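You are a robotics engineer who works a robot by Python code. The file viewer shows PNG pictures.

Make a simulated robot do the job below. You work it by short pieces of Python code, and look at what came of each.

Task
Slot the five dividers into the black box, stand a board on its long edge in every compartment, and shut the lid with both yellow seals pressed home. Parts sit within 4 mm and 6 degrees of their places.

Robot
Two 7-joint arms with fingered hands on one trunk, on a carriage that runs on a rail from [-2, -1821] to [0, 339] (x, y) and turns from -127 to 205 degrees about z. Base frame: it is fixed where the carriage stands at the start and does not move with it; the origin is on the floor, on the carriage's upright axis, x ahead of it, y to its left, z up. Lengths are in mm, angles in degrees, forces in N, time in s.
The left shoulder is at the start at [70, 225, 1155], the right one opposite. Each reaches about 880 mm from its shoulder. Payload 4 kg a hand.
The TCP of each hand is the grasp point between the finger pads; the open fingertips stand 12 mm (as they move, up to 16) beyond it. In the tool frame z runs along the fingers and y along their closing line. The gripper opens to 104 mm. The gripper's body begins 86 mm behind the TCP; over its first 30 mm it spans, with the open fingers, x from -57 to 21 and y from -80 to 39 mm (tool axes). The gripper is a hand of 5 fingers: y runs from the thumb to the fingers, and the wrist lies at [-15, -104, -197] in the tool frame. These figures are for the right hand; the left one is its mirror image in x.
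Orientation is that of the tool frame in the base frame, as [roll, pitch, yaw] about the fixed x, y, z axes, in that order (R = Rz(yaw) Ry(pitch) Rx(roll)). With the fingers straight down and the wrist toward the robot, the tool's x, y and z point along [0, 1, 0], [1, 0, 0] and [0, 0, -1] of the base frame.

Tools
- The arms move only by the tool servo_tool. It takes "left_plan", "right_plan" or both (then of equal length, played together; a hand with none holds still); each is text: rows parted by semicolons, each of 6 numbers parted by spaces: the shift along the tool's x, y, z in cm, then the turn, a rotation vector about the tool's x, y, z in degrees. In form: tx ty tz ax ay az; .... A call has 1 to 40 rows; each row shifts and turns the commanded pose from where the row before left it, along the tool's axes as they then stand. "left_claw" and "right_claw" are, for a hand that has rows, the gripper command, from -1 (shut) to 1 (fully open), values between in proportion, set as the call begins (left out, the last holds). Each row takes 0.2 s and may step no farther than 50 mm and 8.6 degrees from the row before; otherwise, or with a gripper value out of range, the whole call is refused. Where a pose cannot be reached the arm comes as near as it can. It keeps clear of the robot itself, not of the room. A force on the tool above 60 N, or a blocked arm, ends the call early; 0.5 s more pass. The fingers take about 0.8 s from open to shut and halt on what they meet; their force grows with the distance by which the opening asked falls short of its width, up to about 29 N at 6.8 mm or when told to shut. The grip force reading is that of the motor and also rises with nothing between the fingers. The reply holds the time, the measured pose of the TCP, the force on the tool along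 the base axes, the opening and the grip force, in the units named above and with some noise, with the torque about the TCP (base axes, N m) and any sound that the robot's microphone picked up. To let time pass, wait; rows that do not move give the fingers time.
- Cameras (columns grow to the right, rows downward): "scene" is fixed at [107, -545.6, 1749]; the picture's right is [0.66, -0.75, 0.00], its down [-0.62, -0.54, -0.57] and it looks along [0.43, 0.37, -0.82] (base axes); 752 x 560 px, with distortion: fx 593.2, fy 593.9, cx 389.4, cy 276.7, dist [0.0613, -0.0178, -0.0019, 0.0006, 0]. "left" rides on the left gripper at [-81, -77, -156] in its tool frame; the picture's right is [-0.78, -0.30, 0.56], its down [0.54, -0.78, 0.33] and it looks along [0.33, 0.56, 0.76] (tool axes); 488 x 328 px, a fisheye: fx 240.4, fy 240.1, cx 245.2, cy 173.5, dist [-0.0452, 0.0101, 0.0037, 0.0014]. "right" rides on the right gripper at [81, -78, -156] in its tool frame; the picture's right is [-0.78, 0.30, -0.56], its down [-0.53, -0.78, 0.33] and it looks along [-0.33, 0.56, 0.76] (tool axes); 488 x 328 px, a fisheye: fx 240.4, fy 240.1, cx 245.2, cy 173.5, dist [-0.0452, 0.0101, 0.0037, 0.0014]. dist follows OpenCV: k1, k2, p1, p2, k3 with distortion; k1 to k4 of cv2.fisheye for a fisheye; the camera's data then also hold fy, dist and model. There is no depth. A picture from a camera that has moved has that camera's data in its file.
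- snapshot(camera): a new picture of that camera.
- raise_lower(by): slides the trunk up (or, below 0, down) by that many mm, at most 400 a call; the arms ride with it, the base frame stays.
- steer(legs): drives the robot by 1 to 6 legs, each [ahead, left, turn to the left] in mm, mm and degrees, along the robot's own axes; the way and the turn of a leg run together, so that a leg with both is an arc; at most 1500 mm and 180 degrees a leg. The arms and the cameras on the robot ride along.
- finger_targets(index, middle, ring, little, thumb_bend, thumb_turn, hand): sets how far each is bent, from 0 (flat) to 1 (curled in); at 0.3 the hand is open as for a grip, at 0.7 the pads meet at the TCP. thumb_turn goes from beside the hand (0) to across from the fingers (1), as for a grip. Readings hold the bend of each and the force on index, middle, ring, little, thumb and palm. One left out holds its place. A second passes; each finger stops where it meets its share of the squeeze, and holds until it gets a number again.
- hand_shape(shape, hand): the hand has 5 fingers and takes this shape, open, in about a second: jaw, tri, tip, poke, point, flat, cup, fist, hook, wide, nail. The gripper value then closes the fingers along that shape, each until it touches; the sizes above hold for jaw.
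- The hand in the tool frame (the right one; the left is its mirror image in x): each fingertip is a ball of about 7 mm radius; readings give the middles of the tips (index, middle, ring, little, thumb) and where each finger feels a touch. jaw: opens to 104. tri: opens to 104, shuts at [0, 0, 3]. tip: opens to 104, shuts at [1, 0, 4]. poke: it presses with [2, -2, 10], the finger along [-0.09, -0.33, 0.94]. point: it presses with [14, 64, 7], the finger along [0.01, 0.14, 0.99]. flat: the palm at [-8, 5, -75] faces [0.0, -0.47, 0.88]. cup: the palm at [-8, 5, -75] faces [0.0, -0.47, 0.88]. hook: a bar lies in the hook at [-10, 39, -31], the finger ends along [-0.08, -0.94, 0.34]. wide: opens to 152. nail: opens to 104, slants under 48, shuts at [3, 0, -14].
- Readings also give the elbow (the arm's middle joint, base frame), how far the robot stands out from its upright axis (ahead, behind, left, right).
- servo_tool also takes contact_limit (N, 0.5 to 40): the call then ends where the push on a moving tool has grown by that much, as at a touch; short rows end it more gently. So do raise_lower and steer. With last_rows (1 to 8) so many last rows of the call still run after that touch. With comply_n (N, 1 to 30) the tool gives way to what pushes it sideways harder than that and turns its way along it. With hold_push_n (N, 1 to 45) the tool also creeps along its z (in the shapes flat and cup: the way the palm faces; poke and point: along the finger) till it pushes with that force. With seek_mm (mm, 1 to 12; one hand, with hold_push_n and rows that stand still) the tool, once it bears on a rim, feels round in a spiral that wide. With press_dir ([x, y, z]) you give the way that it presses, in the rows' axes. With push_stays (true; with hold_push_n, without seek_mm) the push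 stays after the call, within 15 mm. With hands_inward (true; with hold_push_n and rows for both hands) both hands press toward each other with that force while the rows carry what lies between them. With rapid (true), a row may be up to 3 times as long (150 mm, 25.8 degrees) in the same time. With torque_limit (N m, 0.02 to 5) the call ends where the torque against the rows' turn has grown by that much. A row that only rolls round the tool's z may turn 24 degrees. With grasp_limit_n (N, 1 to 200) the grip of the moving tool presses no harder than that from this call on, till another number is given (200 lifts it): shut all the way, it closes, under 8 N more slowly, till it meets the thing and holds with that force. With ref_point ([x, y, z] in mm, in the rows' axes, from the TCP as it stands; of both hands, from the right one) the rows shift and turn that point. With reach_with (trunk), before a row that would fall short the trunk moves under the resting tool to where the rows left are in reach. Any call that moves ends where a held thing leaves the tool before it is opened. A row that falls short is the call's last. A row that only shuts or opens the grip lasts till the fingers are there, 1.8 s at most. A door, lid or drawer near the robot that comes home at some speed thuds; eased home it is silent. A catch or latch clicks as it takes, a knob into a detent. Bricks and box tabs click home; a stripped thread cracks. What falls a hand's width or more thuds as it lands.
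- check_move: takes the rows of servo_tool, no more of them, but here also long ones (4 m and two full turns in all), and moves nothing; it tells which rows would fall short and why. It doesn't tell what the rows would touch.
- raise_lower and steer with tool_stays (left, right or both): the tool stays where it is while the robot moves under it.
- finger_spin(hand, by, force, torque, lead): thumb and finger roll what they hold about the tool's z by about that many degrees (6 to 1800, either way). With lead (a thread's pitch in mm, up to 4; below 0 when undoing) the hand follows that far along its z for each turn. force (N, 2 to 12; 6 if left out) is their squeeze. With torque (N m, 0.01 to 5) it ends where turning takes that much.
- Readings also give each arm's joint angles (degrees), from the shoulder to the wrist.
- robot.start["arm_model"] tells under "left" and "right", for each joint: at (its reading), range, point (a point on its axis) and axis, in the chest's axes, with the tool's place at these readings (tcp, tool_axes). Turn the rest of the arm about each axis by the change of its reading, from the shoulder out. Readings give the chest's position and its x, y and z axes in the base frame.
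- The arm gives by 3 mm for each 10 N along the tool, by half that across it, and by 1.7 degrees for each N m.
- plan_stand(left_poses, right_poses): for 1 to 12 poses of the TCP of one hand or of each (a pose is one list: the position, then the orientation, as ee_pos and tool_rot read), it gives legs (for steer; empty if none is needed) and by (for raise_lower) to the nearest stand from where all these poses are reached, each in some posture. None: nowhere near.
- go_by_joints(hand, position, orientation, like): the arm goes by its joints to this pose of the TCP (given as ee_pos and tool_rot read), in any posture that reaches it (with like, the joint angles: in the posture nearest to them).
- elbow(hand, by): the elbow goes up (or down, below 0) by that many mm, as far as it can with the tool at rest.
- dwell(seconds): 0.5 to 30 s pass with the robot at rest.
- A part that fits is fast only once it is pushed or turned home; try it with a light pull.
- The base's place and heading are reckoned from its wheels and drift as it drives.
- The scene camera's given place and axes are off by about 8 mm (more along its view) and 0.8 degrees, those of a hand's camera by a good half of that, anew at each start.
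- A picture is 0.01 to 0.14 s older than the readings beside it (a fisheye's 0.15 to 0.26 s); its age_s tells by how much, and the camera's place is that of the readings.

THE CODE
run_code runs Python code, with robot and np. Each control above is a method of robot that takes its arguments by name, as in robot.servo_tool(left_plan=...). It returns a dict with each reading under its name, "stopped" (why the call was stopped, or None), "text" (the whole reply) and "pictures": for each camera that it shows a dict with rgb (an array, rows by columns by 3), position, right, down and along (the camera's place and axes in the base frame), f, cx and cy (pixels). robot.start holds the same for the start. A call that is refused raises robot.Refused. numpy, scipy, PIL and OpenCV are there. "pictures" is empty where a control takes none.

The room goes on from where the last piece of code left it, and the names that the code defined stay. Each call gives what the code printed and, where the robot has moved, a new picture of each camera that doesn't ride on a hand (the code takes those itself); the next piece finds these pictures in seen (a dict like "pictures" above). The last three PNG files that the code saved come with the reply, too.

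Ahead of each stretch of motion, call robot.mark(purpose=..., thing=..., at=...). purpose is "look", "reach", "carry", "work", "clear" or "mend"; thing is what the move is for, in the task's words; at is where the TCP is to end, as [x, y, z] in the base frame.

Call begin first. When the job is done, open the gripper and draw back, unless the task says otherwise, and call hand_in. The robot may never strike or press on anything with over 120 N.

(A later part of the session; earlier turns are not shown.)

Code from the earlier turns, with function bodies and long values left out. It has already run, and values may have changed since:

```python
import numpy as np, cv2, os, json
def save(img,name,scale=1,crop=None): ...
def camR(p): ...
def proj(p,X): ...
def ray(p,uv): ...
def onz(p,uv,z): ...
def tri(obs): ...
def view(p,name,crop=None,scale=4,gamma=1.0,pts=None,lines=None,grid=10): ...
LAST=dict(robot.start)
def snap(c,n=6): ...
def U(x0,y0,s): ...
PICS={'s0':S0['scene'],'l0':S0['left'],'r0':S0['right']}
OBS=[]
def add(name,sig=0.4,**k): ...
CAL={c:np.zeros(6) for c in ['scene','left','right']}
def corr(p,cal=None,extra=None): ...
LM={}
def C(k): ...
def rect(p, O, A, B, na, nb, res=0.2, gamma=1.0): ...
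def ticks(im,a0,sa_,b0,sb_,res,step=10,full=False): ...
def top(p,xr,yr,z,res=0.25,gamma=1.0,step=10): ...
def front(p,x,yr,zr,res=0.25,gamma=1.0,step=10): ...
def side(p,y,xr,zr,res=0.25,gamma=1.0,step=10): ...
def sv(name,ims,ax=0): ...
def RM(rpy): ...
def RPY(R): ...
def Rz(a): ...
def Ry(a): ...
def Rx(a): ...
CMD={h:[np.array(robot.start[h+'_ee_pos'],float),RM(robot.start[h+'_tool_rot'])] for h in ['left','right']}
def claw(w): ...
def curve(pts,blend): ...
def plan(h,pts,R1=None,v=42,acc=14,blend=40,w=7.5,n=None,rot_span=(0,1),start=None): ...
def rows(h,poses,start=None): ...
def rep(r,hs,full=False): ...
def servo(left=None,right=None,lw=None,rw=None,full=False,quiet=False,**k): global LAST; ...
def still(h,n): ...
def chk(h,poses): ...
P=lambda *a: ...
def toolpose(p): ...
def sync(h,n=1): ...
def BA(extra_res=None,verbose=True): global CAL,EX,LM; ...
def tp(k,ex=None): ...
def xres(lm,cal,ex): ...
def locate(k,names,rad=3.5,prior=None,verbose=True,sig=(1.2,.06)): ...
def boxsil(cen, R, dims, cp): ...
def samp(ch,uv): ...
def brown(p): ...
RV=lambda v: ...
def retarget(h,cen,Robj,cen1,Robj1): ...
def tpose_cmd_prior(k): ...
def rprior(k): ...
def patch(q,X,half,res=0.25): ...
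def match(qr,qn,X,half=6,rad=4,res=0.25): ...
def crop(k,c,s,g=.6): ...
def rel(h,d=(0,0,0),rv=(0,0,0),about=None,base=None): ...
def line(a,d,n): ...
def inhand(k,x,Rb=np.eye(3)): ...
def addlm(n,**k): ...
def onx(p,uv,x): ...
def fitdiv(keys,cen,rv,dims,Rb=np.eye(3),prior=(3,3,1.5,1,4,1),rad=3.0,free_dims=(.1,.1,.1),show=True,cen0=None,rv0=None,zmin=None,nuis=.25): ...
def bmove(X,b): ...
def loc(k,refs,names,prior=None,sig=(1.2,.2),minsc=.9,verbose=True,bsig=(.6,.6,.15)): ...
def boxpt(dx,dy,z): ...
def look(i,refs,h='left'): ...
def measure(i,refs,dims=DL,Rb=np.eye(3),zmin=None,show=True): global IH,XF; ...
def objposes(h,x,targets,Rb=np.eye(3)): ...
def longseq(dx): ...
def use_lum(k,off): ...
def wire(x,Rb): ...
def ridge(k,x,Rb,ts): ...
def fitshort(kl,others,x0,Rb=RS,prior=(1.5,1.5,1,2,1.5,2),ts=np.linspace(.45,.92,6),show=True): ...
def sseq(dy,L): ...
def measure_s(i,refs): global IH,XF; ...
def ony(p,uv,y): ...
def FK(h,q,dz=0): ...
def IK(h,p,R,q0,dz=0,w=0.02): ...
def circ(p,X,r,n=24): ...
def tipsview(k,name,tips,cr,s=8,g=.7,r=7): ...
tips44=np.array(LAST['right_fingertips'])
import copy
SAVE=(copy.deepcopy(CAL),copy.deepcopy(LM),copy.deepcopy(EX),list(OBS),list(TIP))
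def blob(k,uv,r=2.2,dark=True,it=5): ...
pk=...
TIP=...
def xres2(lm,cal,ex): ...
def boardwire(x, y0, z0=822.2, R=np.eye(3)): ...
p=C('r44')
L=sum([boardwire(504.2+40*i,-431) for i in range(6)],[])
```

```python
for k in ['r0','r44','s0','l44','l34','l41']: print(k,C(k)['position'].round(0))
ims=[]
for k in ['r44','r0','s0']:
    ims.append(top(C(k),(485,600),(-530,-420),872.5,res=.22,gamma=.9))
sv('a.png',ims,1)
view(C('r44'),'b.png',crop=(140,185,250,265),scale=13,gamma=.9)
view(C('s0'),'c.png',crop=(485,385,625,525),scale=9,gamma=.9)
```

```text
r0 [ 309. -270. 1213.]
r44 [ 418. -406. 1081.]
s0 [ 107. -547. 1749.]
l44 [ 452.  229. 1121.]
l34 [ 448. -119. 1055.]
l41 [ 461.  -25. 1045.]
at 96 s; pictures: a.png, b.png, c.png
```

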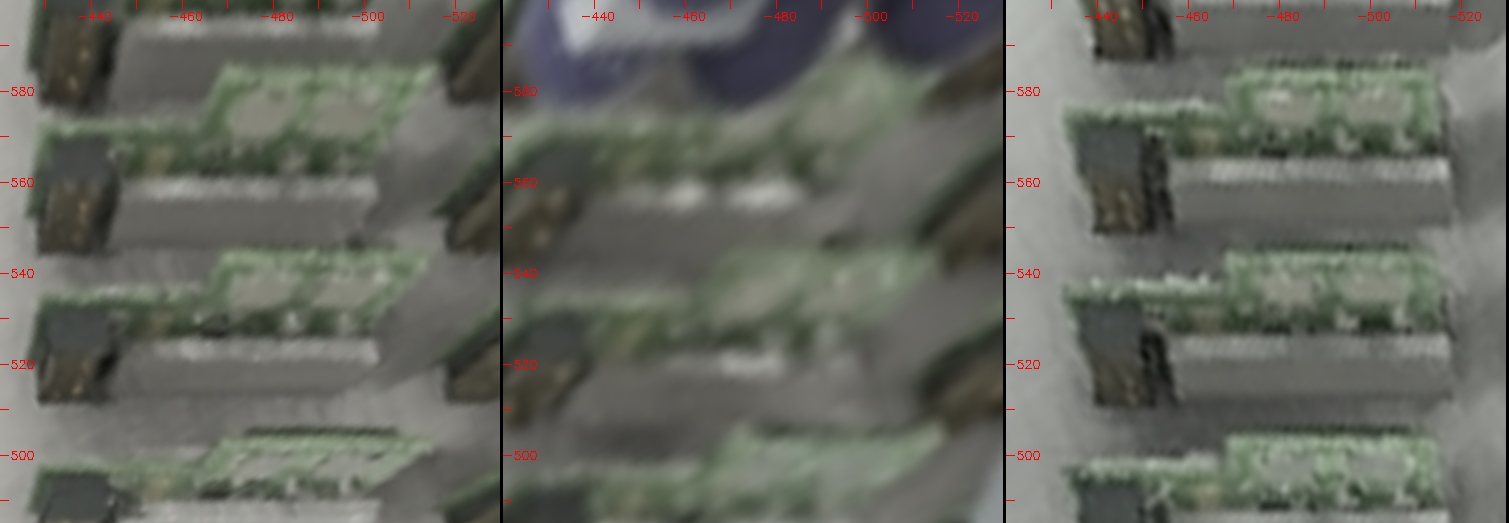

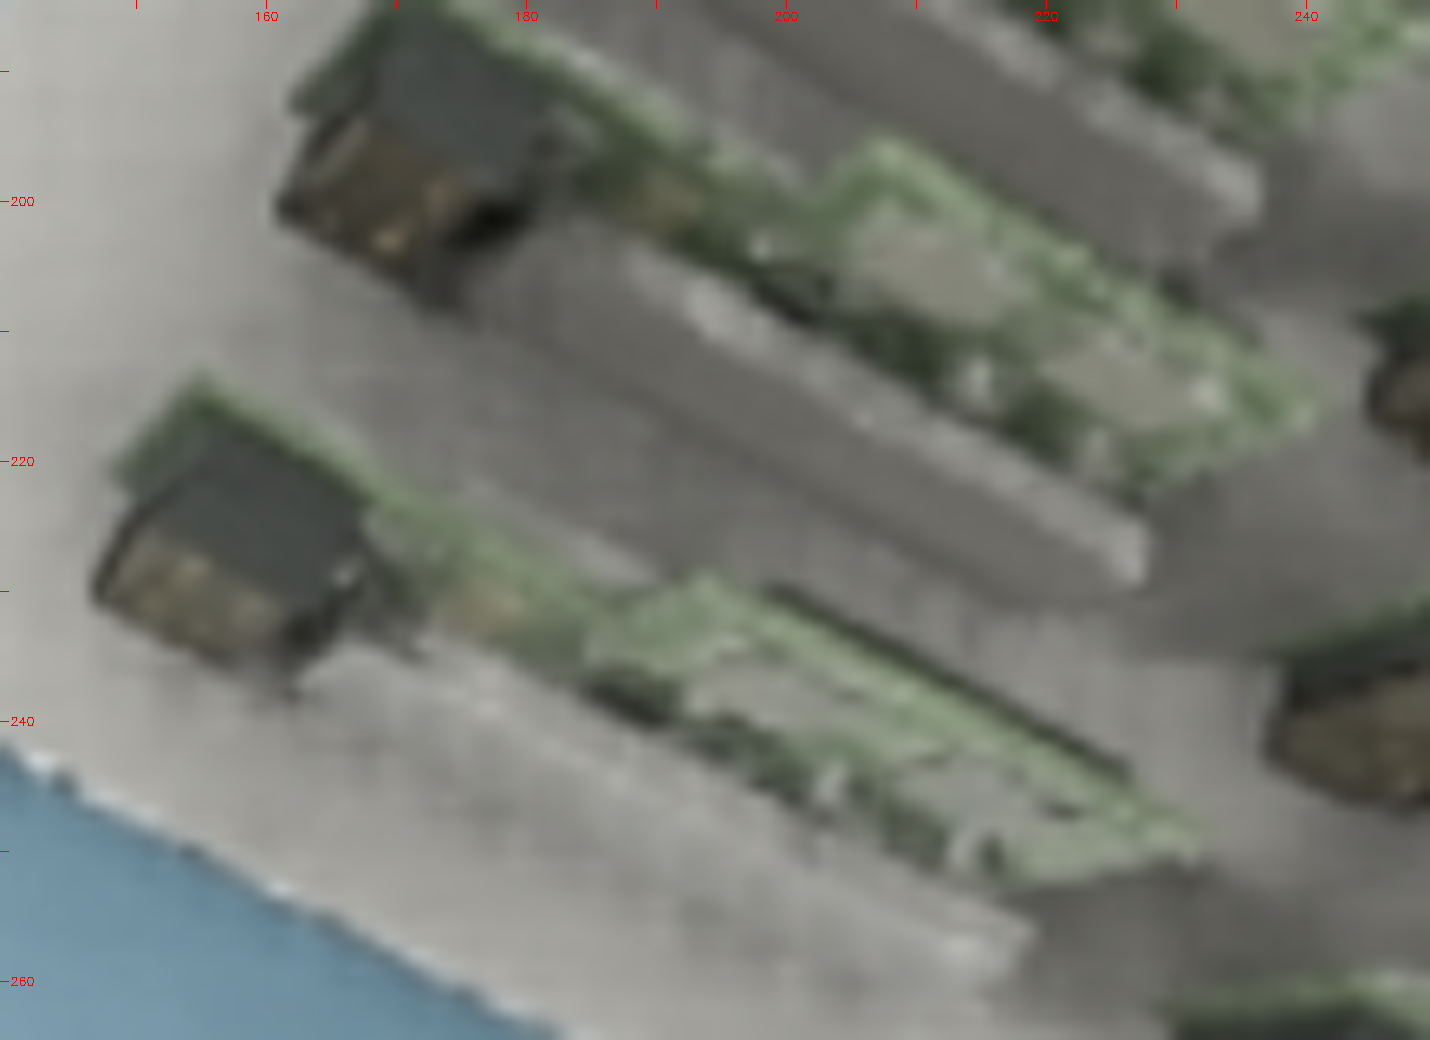

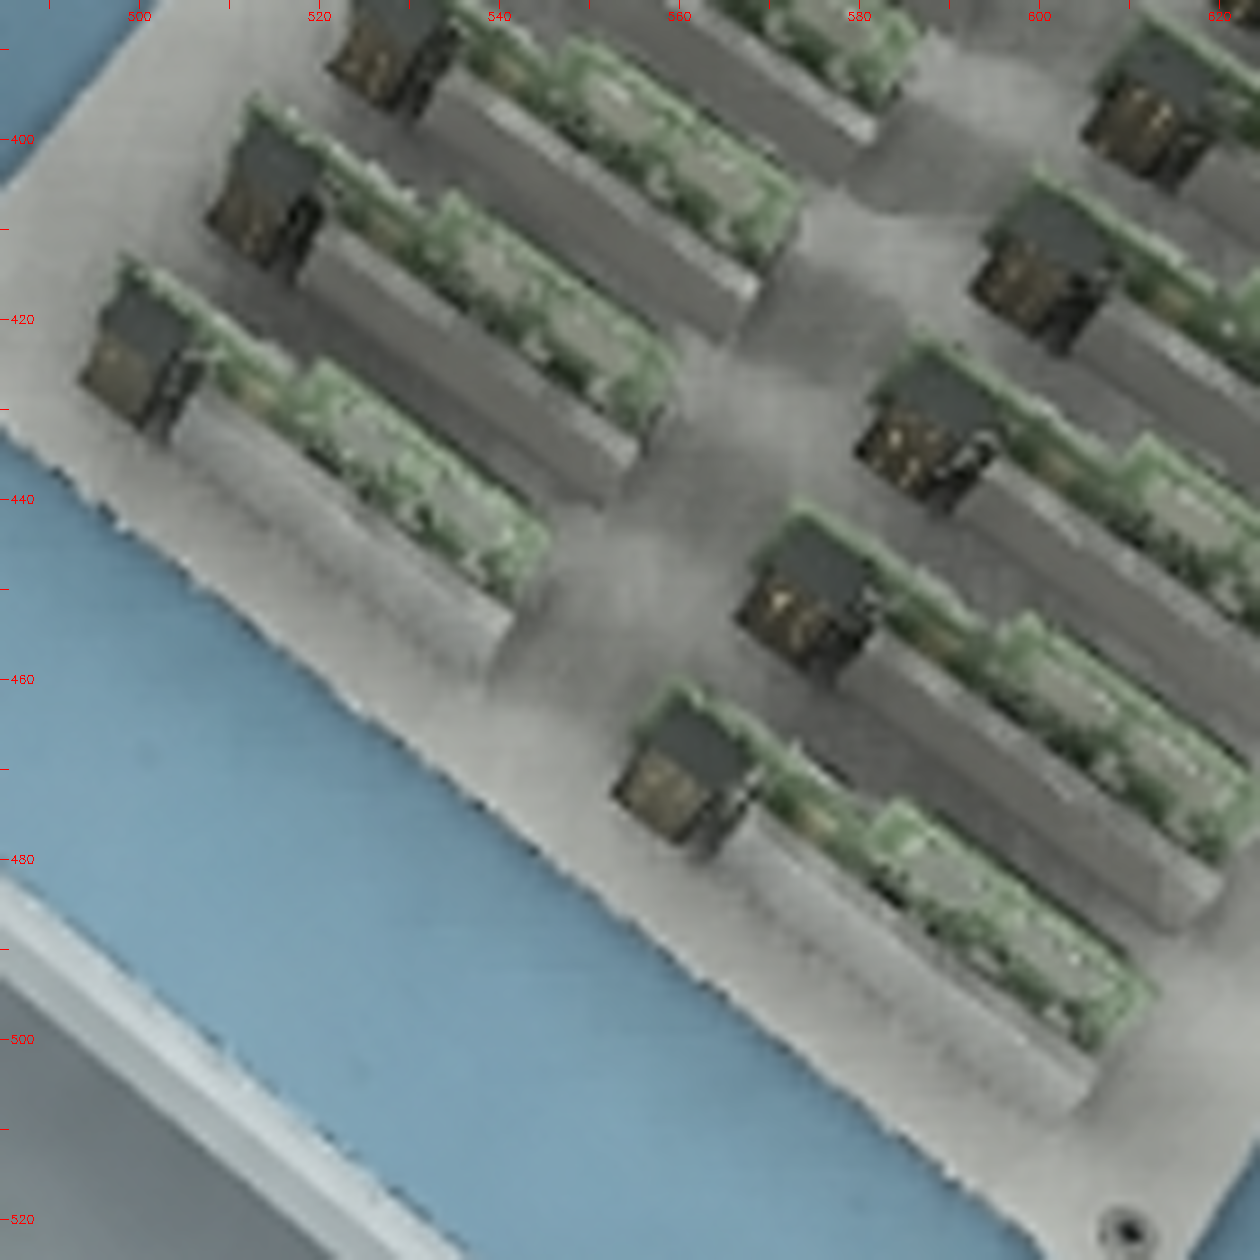

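```python
robot.mark(purpose='reach',thing='first board',at=[504.5,-489.7,871])
ps=plan('right',[P(504.4,-489.7,890)],v=14,acc=8)
print(len(ps))
r=servo(right=ps+[ps[-1]]*2,rw=18,grasp_limit_n=15)
PICS['r45']=snap('right',8); PICS['l45']=snap('left',4); PICS['s45']=snap('scene',4)
RACKN=['bNL','bFL','bcNL','bcFL','kNR','kFR','seal1','seal2','bNR','h2','lidR']
loc('r45',['r44'],RACKN)
tips=np.array(LAST['right_fingertips']); print(tips)
p=C('r45'); t,R=tp('r45')
view(p,'a.png',crop=(135,120,300,280),scale=7,gamma=.9,lines=[circ(p,t+R@x,7) for x in tips[[0,1,4]]])
```

```text
5
t 97.9 stopped None []
right pos [ 504.9 -490.7  891. ] rot [174.9, 0.1, 90.1] d [ 0.5 -1.   1. ] [-0.1  -0.1  -0.02] F [-0.3, 0.1, -0.4] T [0.02, -0.01, -0.01] w 17.5 gf 0.0
   ff [0.0, 0.0, 0.0, 0.1, 0.0, 0.0] tips [[7.5, 16.3, 4.1], [-8.0, 15.7, 4.1], [-25.4, -8.0, -55.4], [-36.3, -8.6, -62.1], [-0.3, -17.6, 3.5]] q [35.9, 93.4, -50.0, 106.9, 71.6, -35.8, 24.9]
   extra {'left_mean force': [-0.02, -0.18, 0.35], 'right_mean force': [-0.18, -0.01, -0.41], "right joints allow a turn about the tool's z of": [150.0, -180.0]}
r45 [ 0.14 -0.69  0.56 -0.19 -0.13 -0.1 ] [0.28 0.42 0.37] box [ 0.2  -1.   -0.03] [0.6  0.6  0.15] n 8 {}
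  true tcp [ 505.14 -490.64  890.08] vs cmd [ 0.74 -0.94  0.08] [-0.26 -0.25 -0.1 ]
[[  7.5  16.3   4.1]
 [ -8.   15.7   4.1]
 [-25.4  -8.  -55.4]
 [-36.3  -8.6 -62.1]
 [ -0.3 -17.6   3.5]]
at 98 s; pictures: scene, a.png
```

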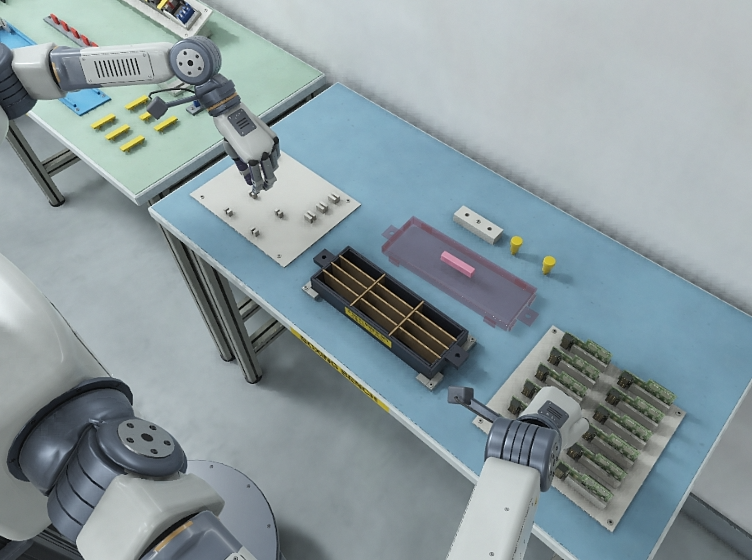

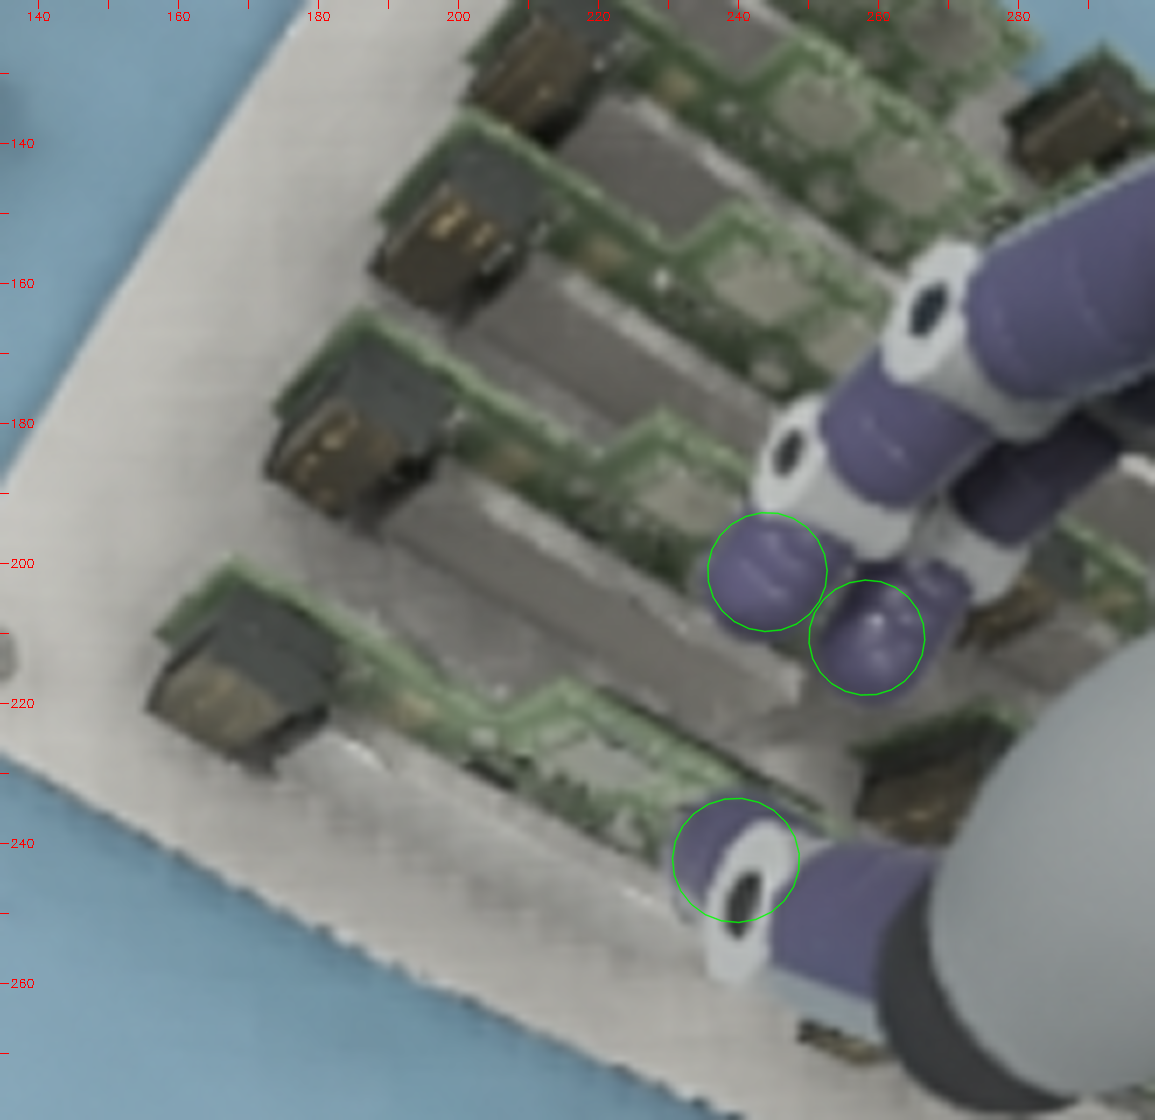

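```python
BM=dict(L=85.0,Hs=34.3,Ht=50.3,yt=38.0,t=1.6,cx=12.0,cy0=1.5,cy1=16.5,cz0=2.8,cz1=31.5)
def bwire(o,R=np.eye(3),m=None):
    m=BM if m is None else m; o=np.array(o,float); h=m['t']/2
    f=[(-h,0,0),(-h,0,m['Hs']),(-h,-m['yt'],m['Hs']),(-h,-m['yt'],m['Ht']),(-h,-m['L'],m['Ht']),(-h,-m['L'],0),(-h,0,0)]
    b=[(h,0,0),(h,0,m['Hs']),(h,-m['yt'],m['Hs'])]; b2=[(h,-m['yt'],m['Ht']),(h,-m['L'],m['Ht'])]
    X=-h-m['cx']; a,c,z0,z1=-m['cy0'],-m['cy1'],m['cz0'],m['cz1']
    c1=[(-h,a,z1),(X,a,z1),(X,c,z1),(-h,c,z1),(-h,a,z1)]; c2=[(X,a,z1),(X,a,z0),(X,c,z0),(X,c,z1)]; c3=[(X,a,z0),(-h,a,z0),(-h,a,z1)]
    return [[o+R@np.array(q) for q in l] for l in (f,b,b2,c1,c2,c3)]
L=sum([bwire((504.2+40*i,-430.6,822.2),Rz(.12)) for i in range(4)],[])
view(C('r45'),'a.png',crop=(148,130,260,245),scale=10,gamma=.8,lines=L)
view(C('r45'),'b.png',crop=(148,130,260,245),scale=10,gamma=.8)
view(C('r44'),'c.png',crop=(140,150,260,265),scale=10,gamma=.8,lines=L)
```

```text
at 98 s; pictures: a.png, b.png, c.png
```

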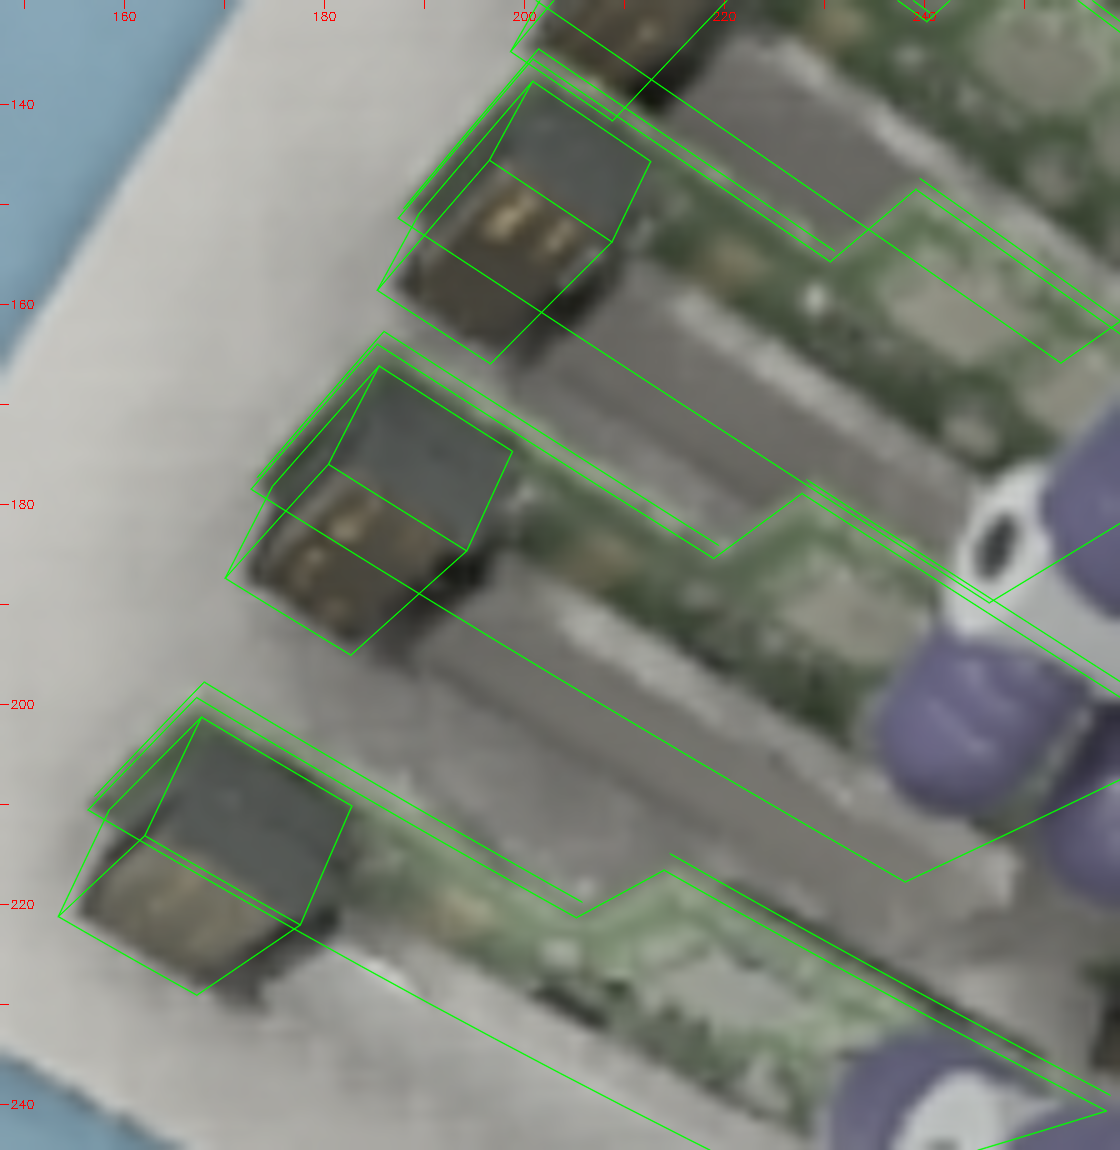

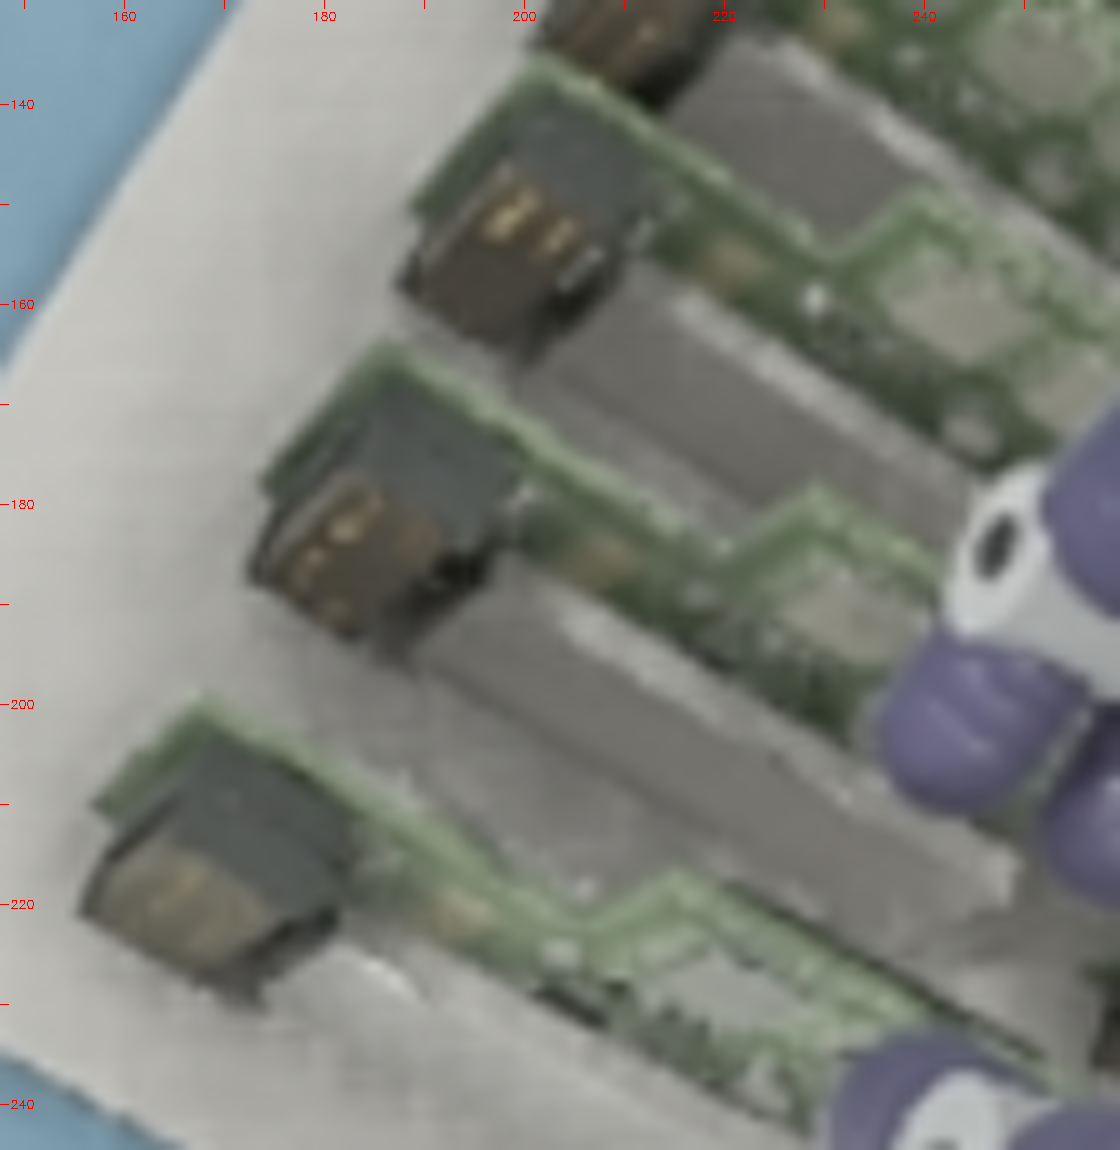

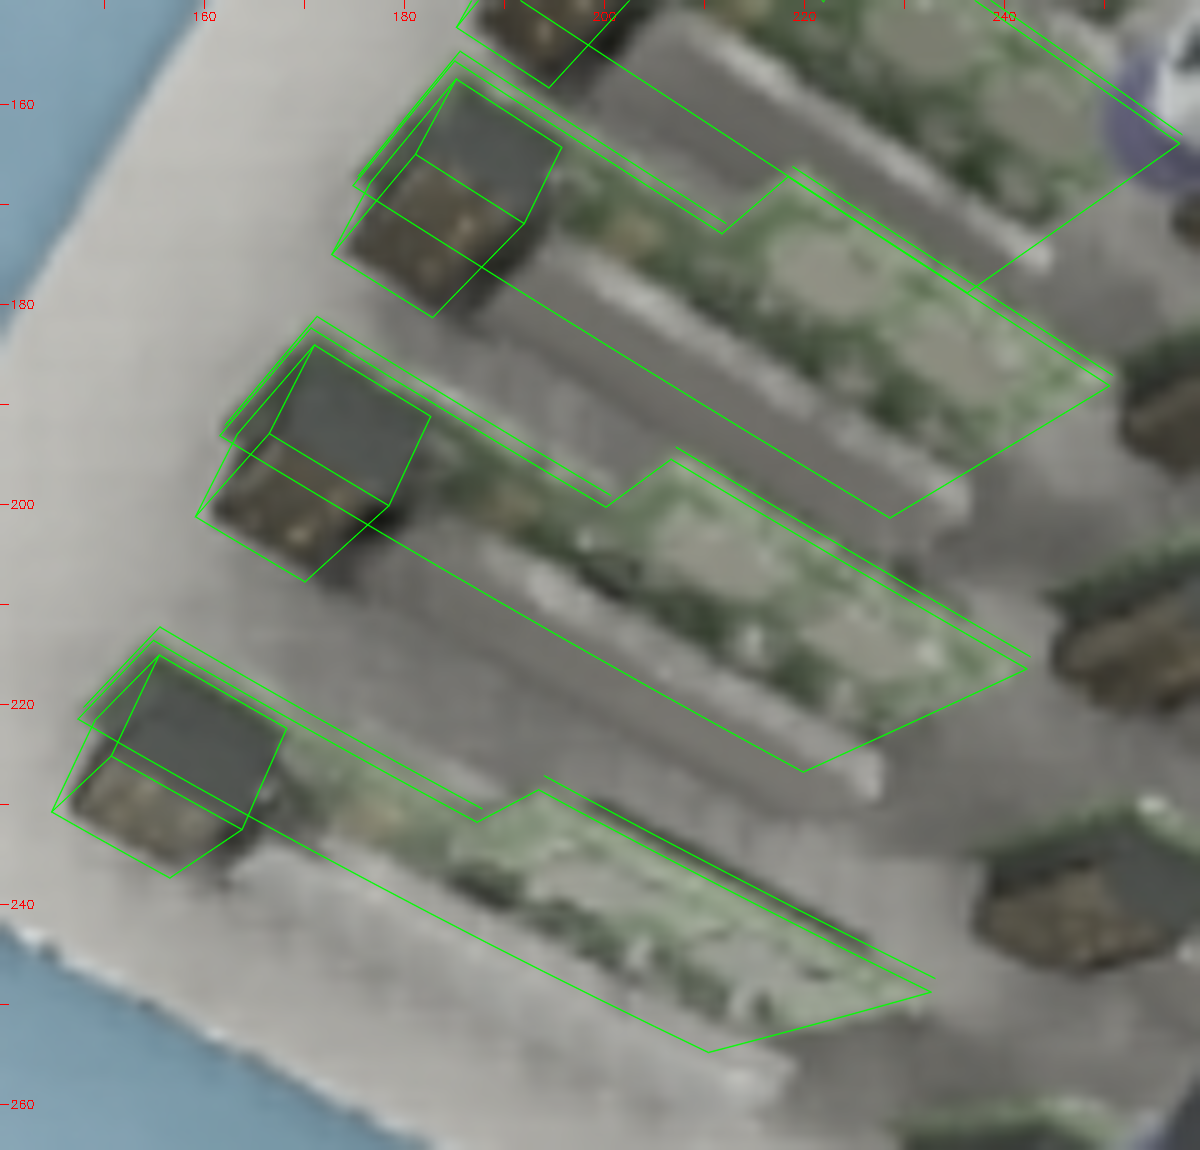

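```python
tgt=P(504.4,-489.5,870.3); d=tgt-tp('r45')[0]
ps=plan('right',[CMD['right'][0]+d],v=8,acc=6); print(len(ps))
r=servo(right=ps,contact_limit=5)
if not r['stopped']:
    r=servo(right=still('right',3),rw=0,grasp_limit_n=15,full=True)
    print(r['text'])
PICS['r46']=snap('right',8)
loc('r46',['r45','r44'],RACKN)
tips=np.array(LAST['right_fingertips'])
p=C('r46'); t,R=tp('r46')
print([ (t+R@x).round(1) for x in tips[[0,1,4]]])
view(p,'a.png',crop=(150,150,290,260),scale=10,gamma=.8,lines=[circ(p,t+R@x,7) for x in tips[[0,1,4]]]+bwire((504.2,-431,822.2),Rz(.12)))
```

```text
4
t 99.3 stopped None []
right pos [ 503.7 -487.9  869.3] rot [174.9, 0.0, 90.1] d [ 0.   0.7 -0.9] [ 0.   -0.1  -0.02] F [-0.1, 0.1, 0.6] T [-0.03, 0.01, 0.04] w 18.2 gf 0.0
   ff [0.1, 0.0, 0.0, 0.0, 0.1, 0.1] tips [[7.5, 16.3, 4.1], [-9.1, 16.2, 3.8], [-25.4, -8.0, -55.4], [-36.3, -8.6, -62.1], [-0.3, -17.6, 3.5]] q [34.5, 92.1, -51.4, 106.5, 68.0, -33.7, 27.4]
   extra {"right joints allow a turn about the tool's z of": [150.0, 0.0]}
t 101.3 stopped None []
right pos [ 503.9 -488.   869.3] rot [174.9, 0.1, 90.1] d [ 0.2  0.6 -0.9] [-0.1  -0.1  -0.02] F [1.2, -0.7, -0.8] T [0.01, -0.02, 0.03] w 0.4 gf 15.0
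   ff [5.8, 7.3, 0.0, 0.0, 18.7, 0.0] tips [[8.4, 6.4, 3.9], [-9.8, 7.0, 5.2], [-25.1, -7.6, -62.9], [-36.1, -7.7, -68.8], [-1.2, -6.4, 1.7]] q [34.5, 92.1, -51.4, 106.5, 68.0, -33.7, 27.3]
   extra {'left_mean force': [-0.01, -0.12, 0.14], 'right_mean force': [0.25, -0.27, 0.05], 'right_touch': [[7.5, 2.5, 3.4], [-8.3, 2.4, 4.7], None, None, [-0.7, -2.6, 1.9]], "right joints allow a turn about the tool's z of": [150.0, 0.0]}
time: 101.3
left_ee_pos: [530.0, 151.0, 959.8]
left_tool_rot: [179.8, 0.4, -0.2]
left_contact_force: [-0.1, -0.1, 0.6]
left_mean force: [-0.01, -0.12, 0.14]
left_ft_torque: [0.02, 0.02, -0.03]
left_grip_width: 9.2
left_grasp_force: 0.1
left_shape: tri
left_bend: [0.67, 0.66, 0.95, 0.96, 0.66, 1.0]
left_finger forces: [0.0, 0.0, 0.0, 0.0, 0.0, 0.0]
left_fingertips: [[-7.8, 11.5, 4.5], [8.7, 11.7, 4.0], [25.6, -7.0, -55.7], [37.2, -8.1, -62.3], [-0.7, -11.8, 2.9]]
left_joint angles: [87.4, 49.2, -84.7, 94.7, 116.2, -67.8, -49.3]
left_elbow: [305.9, 471.1, 1137.7]
right_ee_pos: [503.9, -488.0, 869.3]
right_tool_rot: [174.9, 0.1, 90.1]
right_contact_force: [1.2, -0.7, -0.8]
right_mean force: [0.25, -0.27, 0.05]
right_ft_torque: [0.01, -0.02, 0.03]
right_grip_width: 0.4
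right_grasp_force: 15.0
right_shape: tri
right_bend: [0.7, 0.7, 1.0, 1.0, 0.7, 1.0]
right_finger forces: [5.8, 7.3, 0.0, 0.0, 18.7, 0.0]
right_fingertips: [[8.4, 6.4, 3.9], [-9.8, 7.0, 5.2], [-25.1, -7.6, -62.9], [-36.1, -7.7, -68.8], [-1.2, -6.4, 1.7]]
right_touch: [[7.5, 2.5, 3.4], [-8.3, 2.4, 4.7], -, -, [-0.7, -2.6, 1.9]]
right_joint angles: [34.5, 92.1, -51.4, 106.5, 68.0, -33.7, 27.3]
right_elbow: [84.2, -565.3, 1151.2]
right joints allow a turn about the tool's z of: [150.0, 0.0]
trunk travel left (down, up): [-645.0, 295.0]
robot x, y, heading: [-1.3, 0.2, 0.1]
stands out: [598.0, 228.0, 559.0, 2041.0]
chest position: [-0.8, 0.4, 1145.1]
chest axes: [[1.0, 0.0, -0.0001], [0.0, 1.0, 0.0], [0.0001, 0.0, 1.0]]
time: 101.3
left_ee_pos: [530.0, 151.0, 959.8]
left_tool_rot: [179.8, 0.4, -0.2]
left_contact_force: [-0.1, -0.1, 0.6]
left_mean force: [-0.01, -0.12, 0.14]
left_ft_torque: [0.02, 0.02, -0.03]
left_grip_width: 9.2
left_grasp_force: 0.1
left_shape: tri
left_bend: [0.67, 0.66, 0.95, 0.96, 0.66, 1.0]
left_finger forces: [0.0, 0.0, 0.0, 0.0, 0.0, 0.0]
left_fingertips: [[-7.8, 11.5, 4.5], [8.7, 11.7, 4.0], [25.6, -7.0, -55.7], [37.2, -8.1, -62.3], [-0.7, -11.8, 2.9]]
left_joint angles: [87.4, 49.2, -84.7, 94.7, 116.2, -67.8, -49.3]
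left_elbow: [305.9, 471.1, 1137.7]
right_ee_pos: [503.9, -488.0, 869.3]
right_tool_rot: [174.9, 0.1, 90.1]
right_contact_force: [1.2, -0.7, -0.8]
right_mean force: [0.25, -0.27, 0.05]
right_ft_torque: [0.01, -0.02, 0.03]
right_grip_width: 0.4
right_grasp_force: 15.0
right_shape: tri
right_bend: [0.7, 0.7, 1.0, 1.0, 0.7, 1.0]
right_finger forces: [5.8, 7.3, 0.0, 0.0, 18.7, 0.0]
right_fingertips: [[8.4, 6.4, 3.9], [-9.8, 7.0, 5.2], [-25.1, -7.6, -62.9], [-36.1, -7.7, -68.8], [-1.2, -6.4, 1.7]]
right_touch: [[7.5, 2.5, 3.4], [-8.3, 2.4, 4.7], -, -, [-0.7, -2.6, 1.9]]
right_joint angles: [34.5, 92.1, -51.4, 106.5, 68.0, -33.7, 27.3]
right_elbow: [84.2, -565.3, 1151.2]
right joints allow a turn about the tool's z of: [150.0, 0.0]
trunk travel left (down, up): [-645.0, 295.0]
robot x, y, heading: [-1.3, 0.2, 0.1]
stands out: [598.0, 228.0, 559.0, 2041.0]
chest position: [-0.8, 0.4, 1145.1]
chest axes: [[1.0, 0.0, -0.0001], [0.0, 1.0, 0.0], [0.0001, 0.0, 1.0]]
r46 [-0.25  0.28  0.05 -0.07 -0.18 -0.06] [0.24 0.38 0.34] box [ 0.2  -1.   -0.03] [0.6  0.6  0.15] n 8 {}
  true tcp [ 505.35 -487.95  869.57] vs cmd [ 1.69  0.61 -0.65] [-0.23 -0.27 -0.08]
[array([ 512.1, -479.6,  866.2]), array([ 512.8, -497.8,  865.1]), array([ 499.1, -489.2,  867.3])]
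at 101 s; pictures: scene, a.png
```

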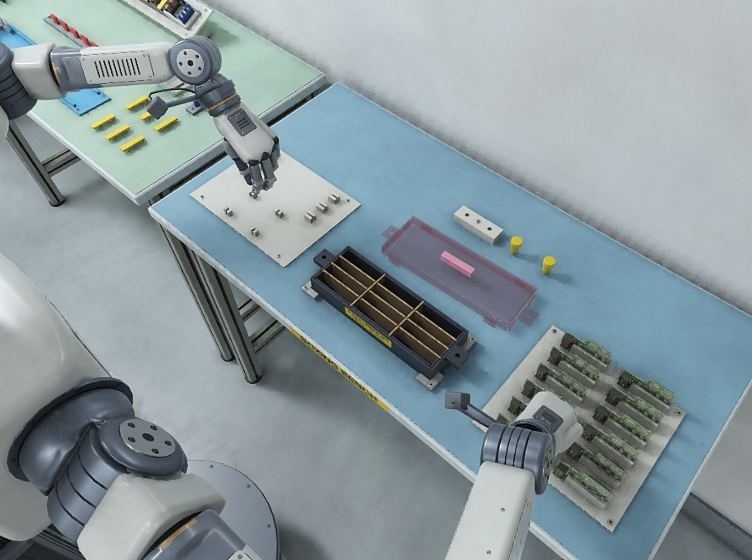

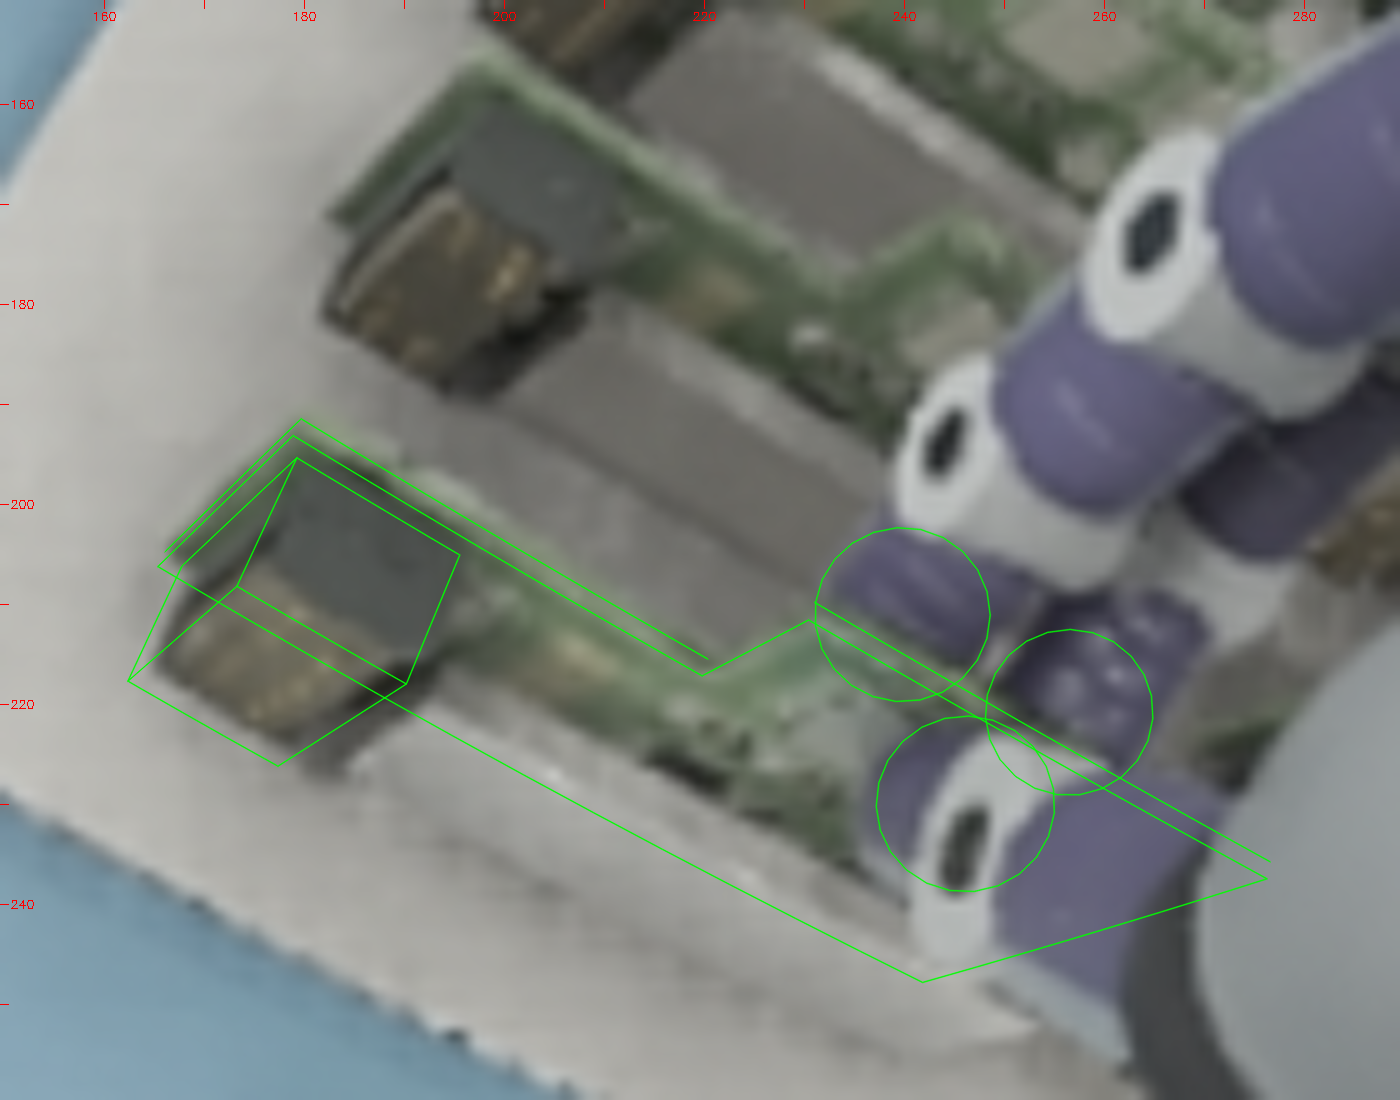

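```python
robot.mark(purpose='carry',thing='first board',at=[512,-87,873])
p0=CMD['right'][0]
ps=plan('right',[P(p0[0],p0[1],930),P(511,-130,930),P(511.3,-87,918)],v=45,acc=14,blend=30)
print(len(ps))
r=servo(right=ps+[ps[-1]]*2)
PICS['r47']=snap('right',8); PICS['l47']=snap('left',8); PICS['s47']=snap('scene',6)
print(LAST.get('right_touch'))
view(C('r47'),'a.png',scale=3,gamma=.7)
view(C('l47'),'b.png',crop=(190,0,320,180),scale=7,gamma=.7)
```

```text
14
t 104.6 stopped None []
right pos [510.6 -86.9 919.1] rot [174.9, 0.1, 90.1] d [-0.7  0.1  1.1] [-0.1  -0.1  -0.02] F [0.5, -0.4, 0.0] T [0.0, -0.01, -0.01] w 0.3 gf 14.3
   ff [7.0, 5.9, 0.0, 0.0, 22.0, 0.1] tips [[8.4, 6.4, 3.9], [-8.6, 6.2, 3.3], [-25.1, -3.5, -66.3], [-36.4, -5.4, -70.9], [0.4, -5.8, 2.0]] q [54.6, 32.1, -60.3, 124.1, 26.8, -100.4, 67.1]
   extra {'left_mean force': [-0.19, 0.01, -0.06], 'right_mean force': [0.48, -0.44, -0.11], 'right_touch': [[9.3, 1.9, 3.3], [-7.2, 1.2, 3.4], None, None, [-1.2, -4.3, 2.3]], "right joints allow a turn about the tool's z of": [20.0, -240.0]}
[[9.3, 1.9, 3.3], [-7.2, 1.2, 3.4], None, None, [-1.2, -4.3, 2.3]]
at 105 s; pictures: scene, a.png, b.png
```

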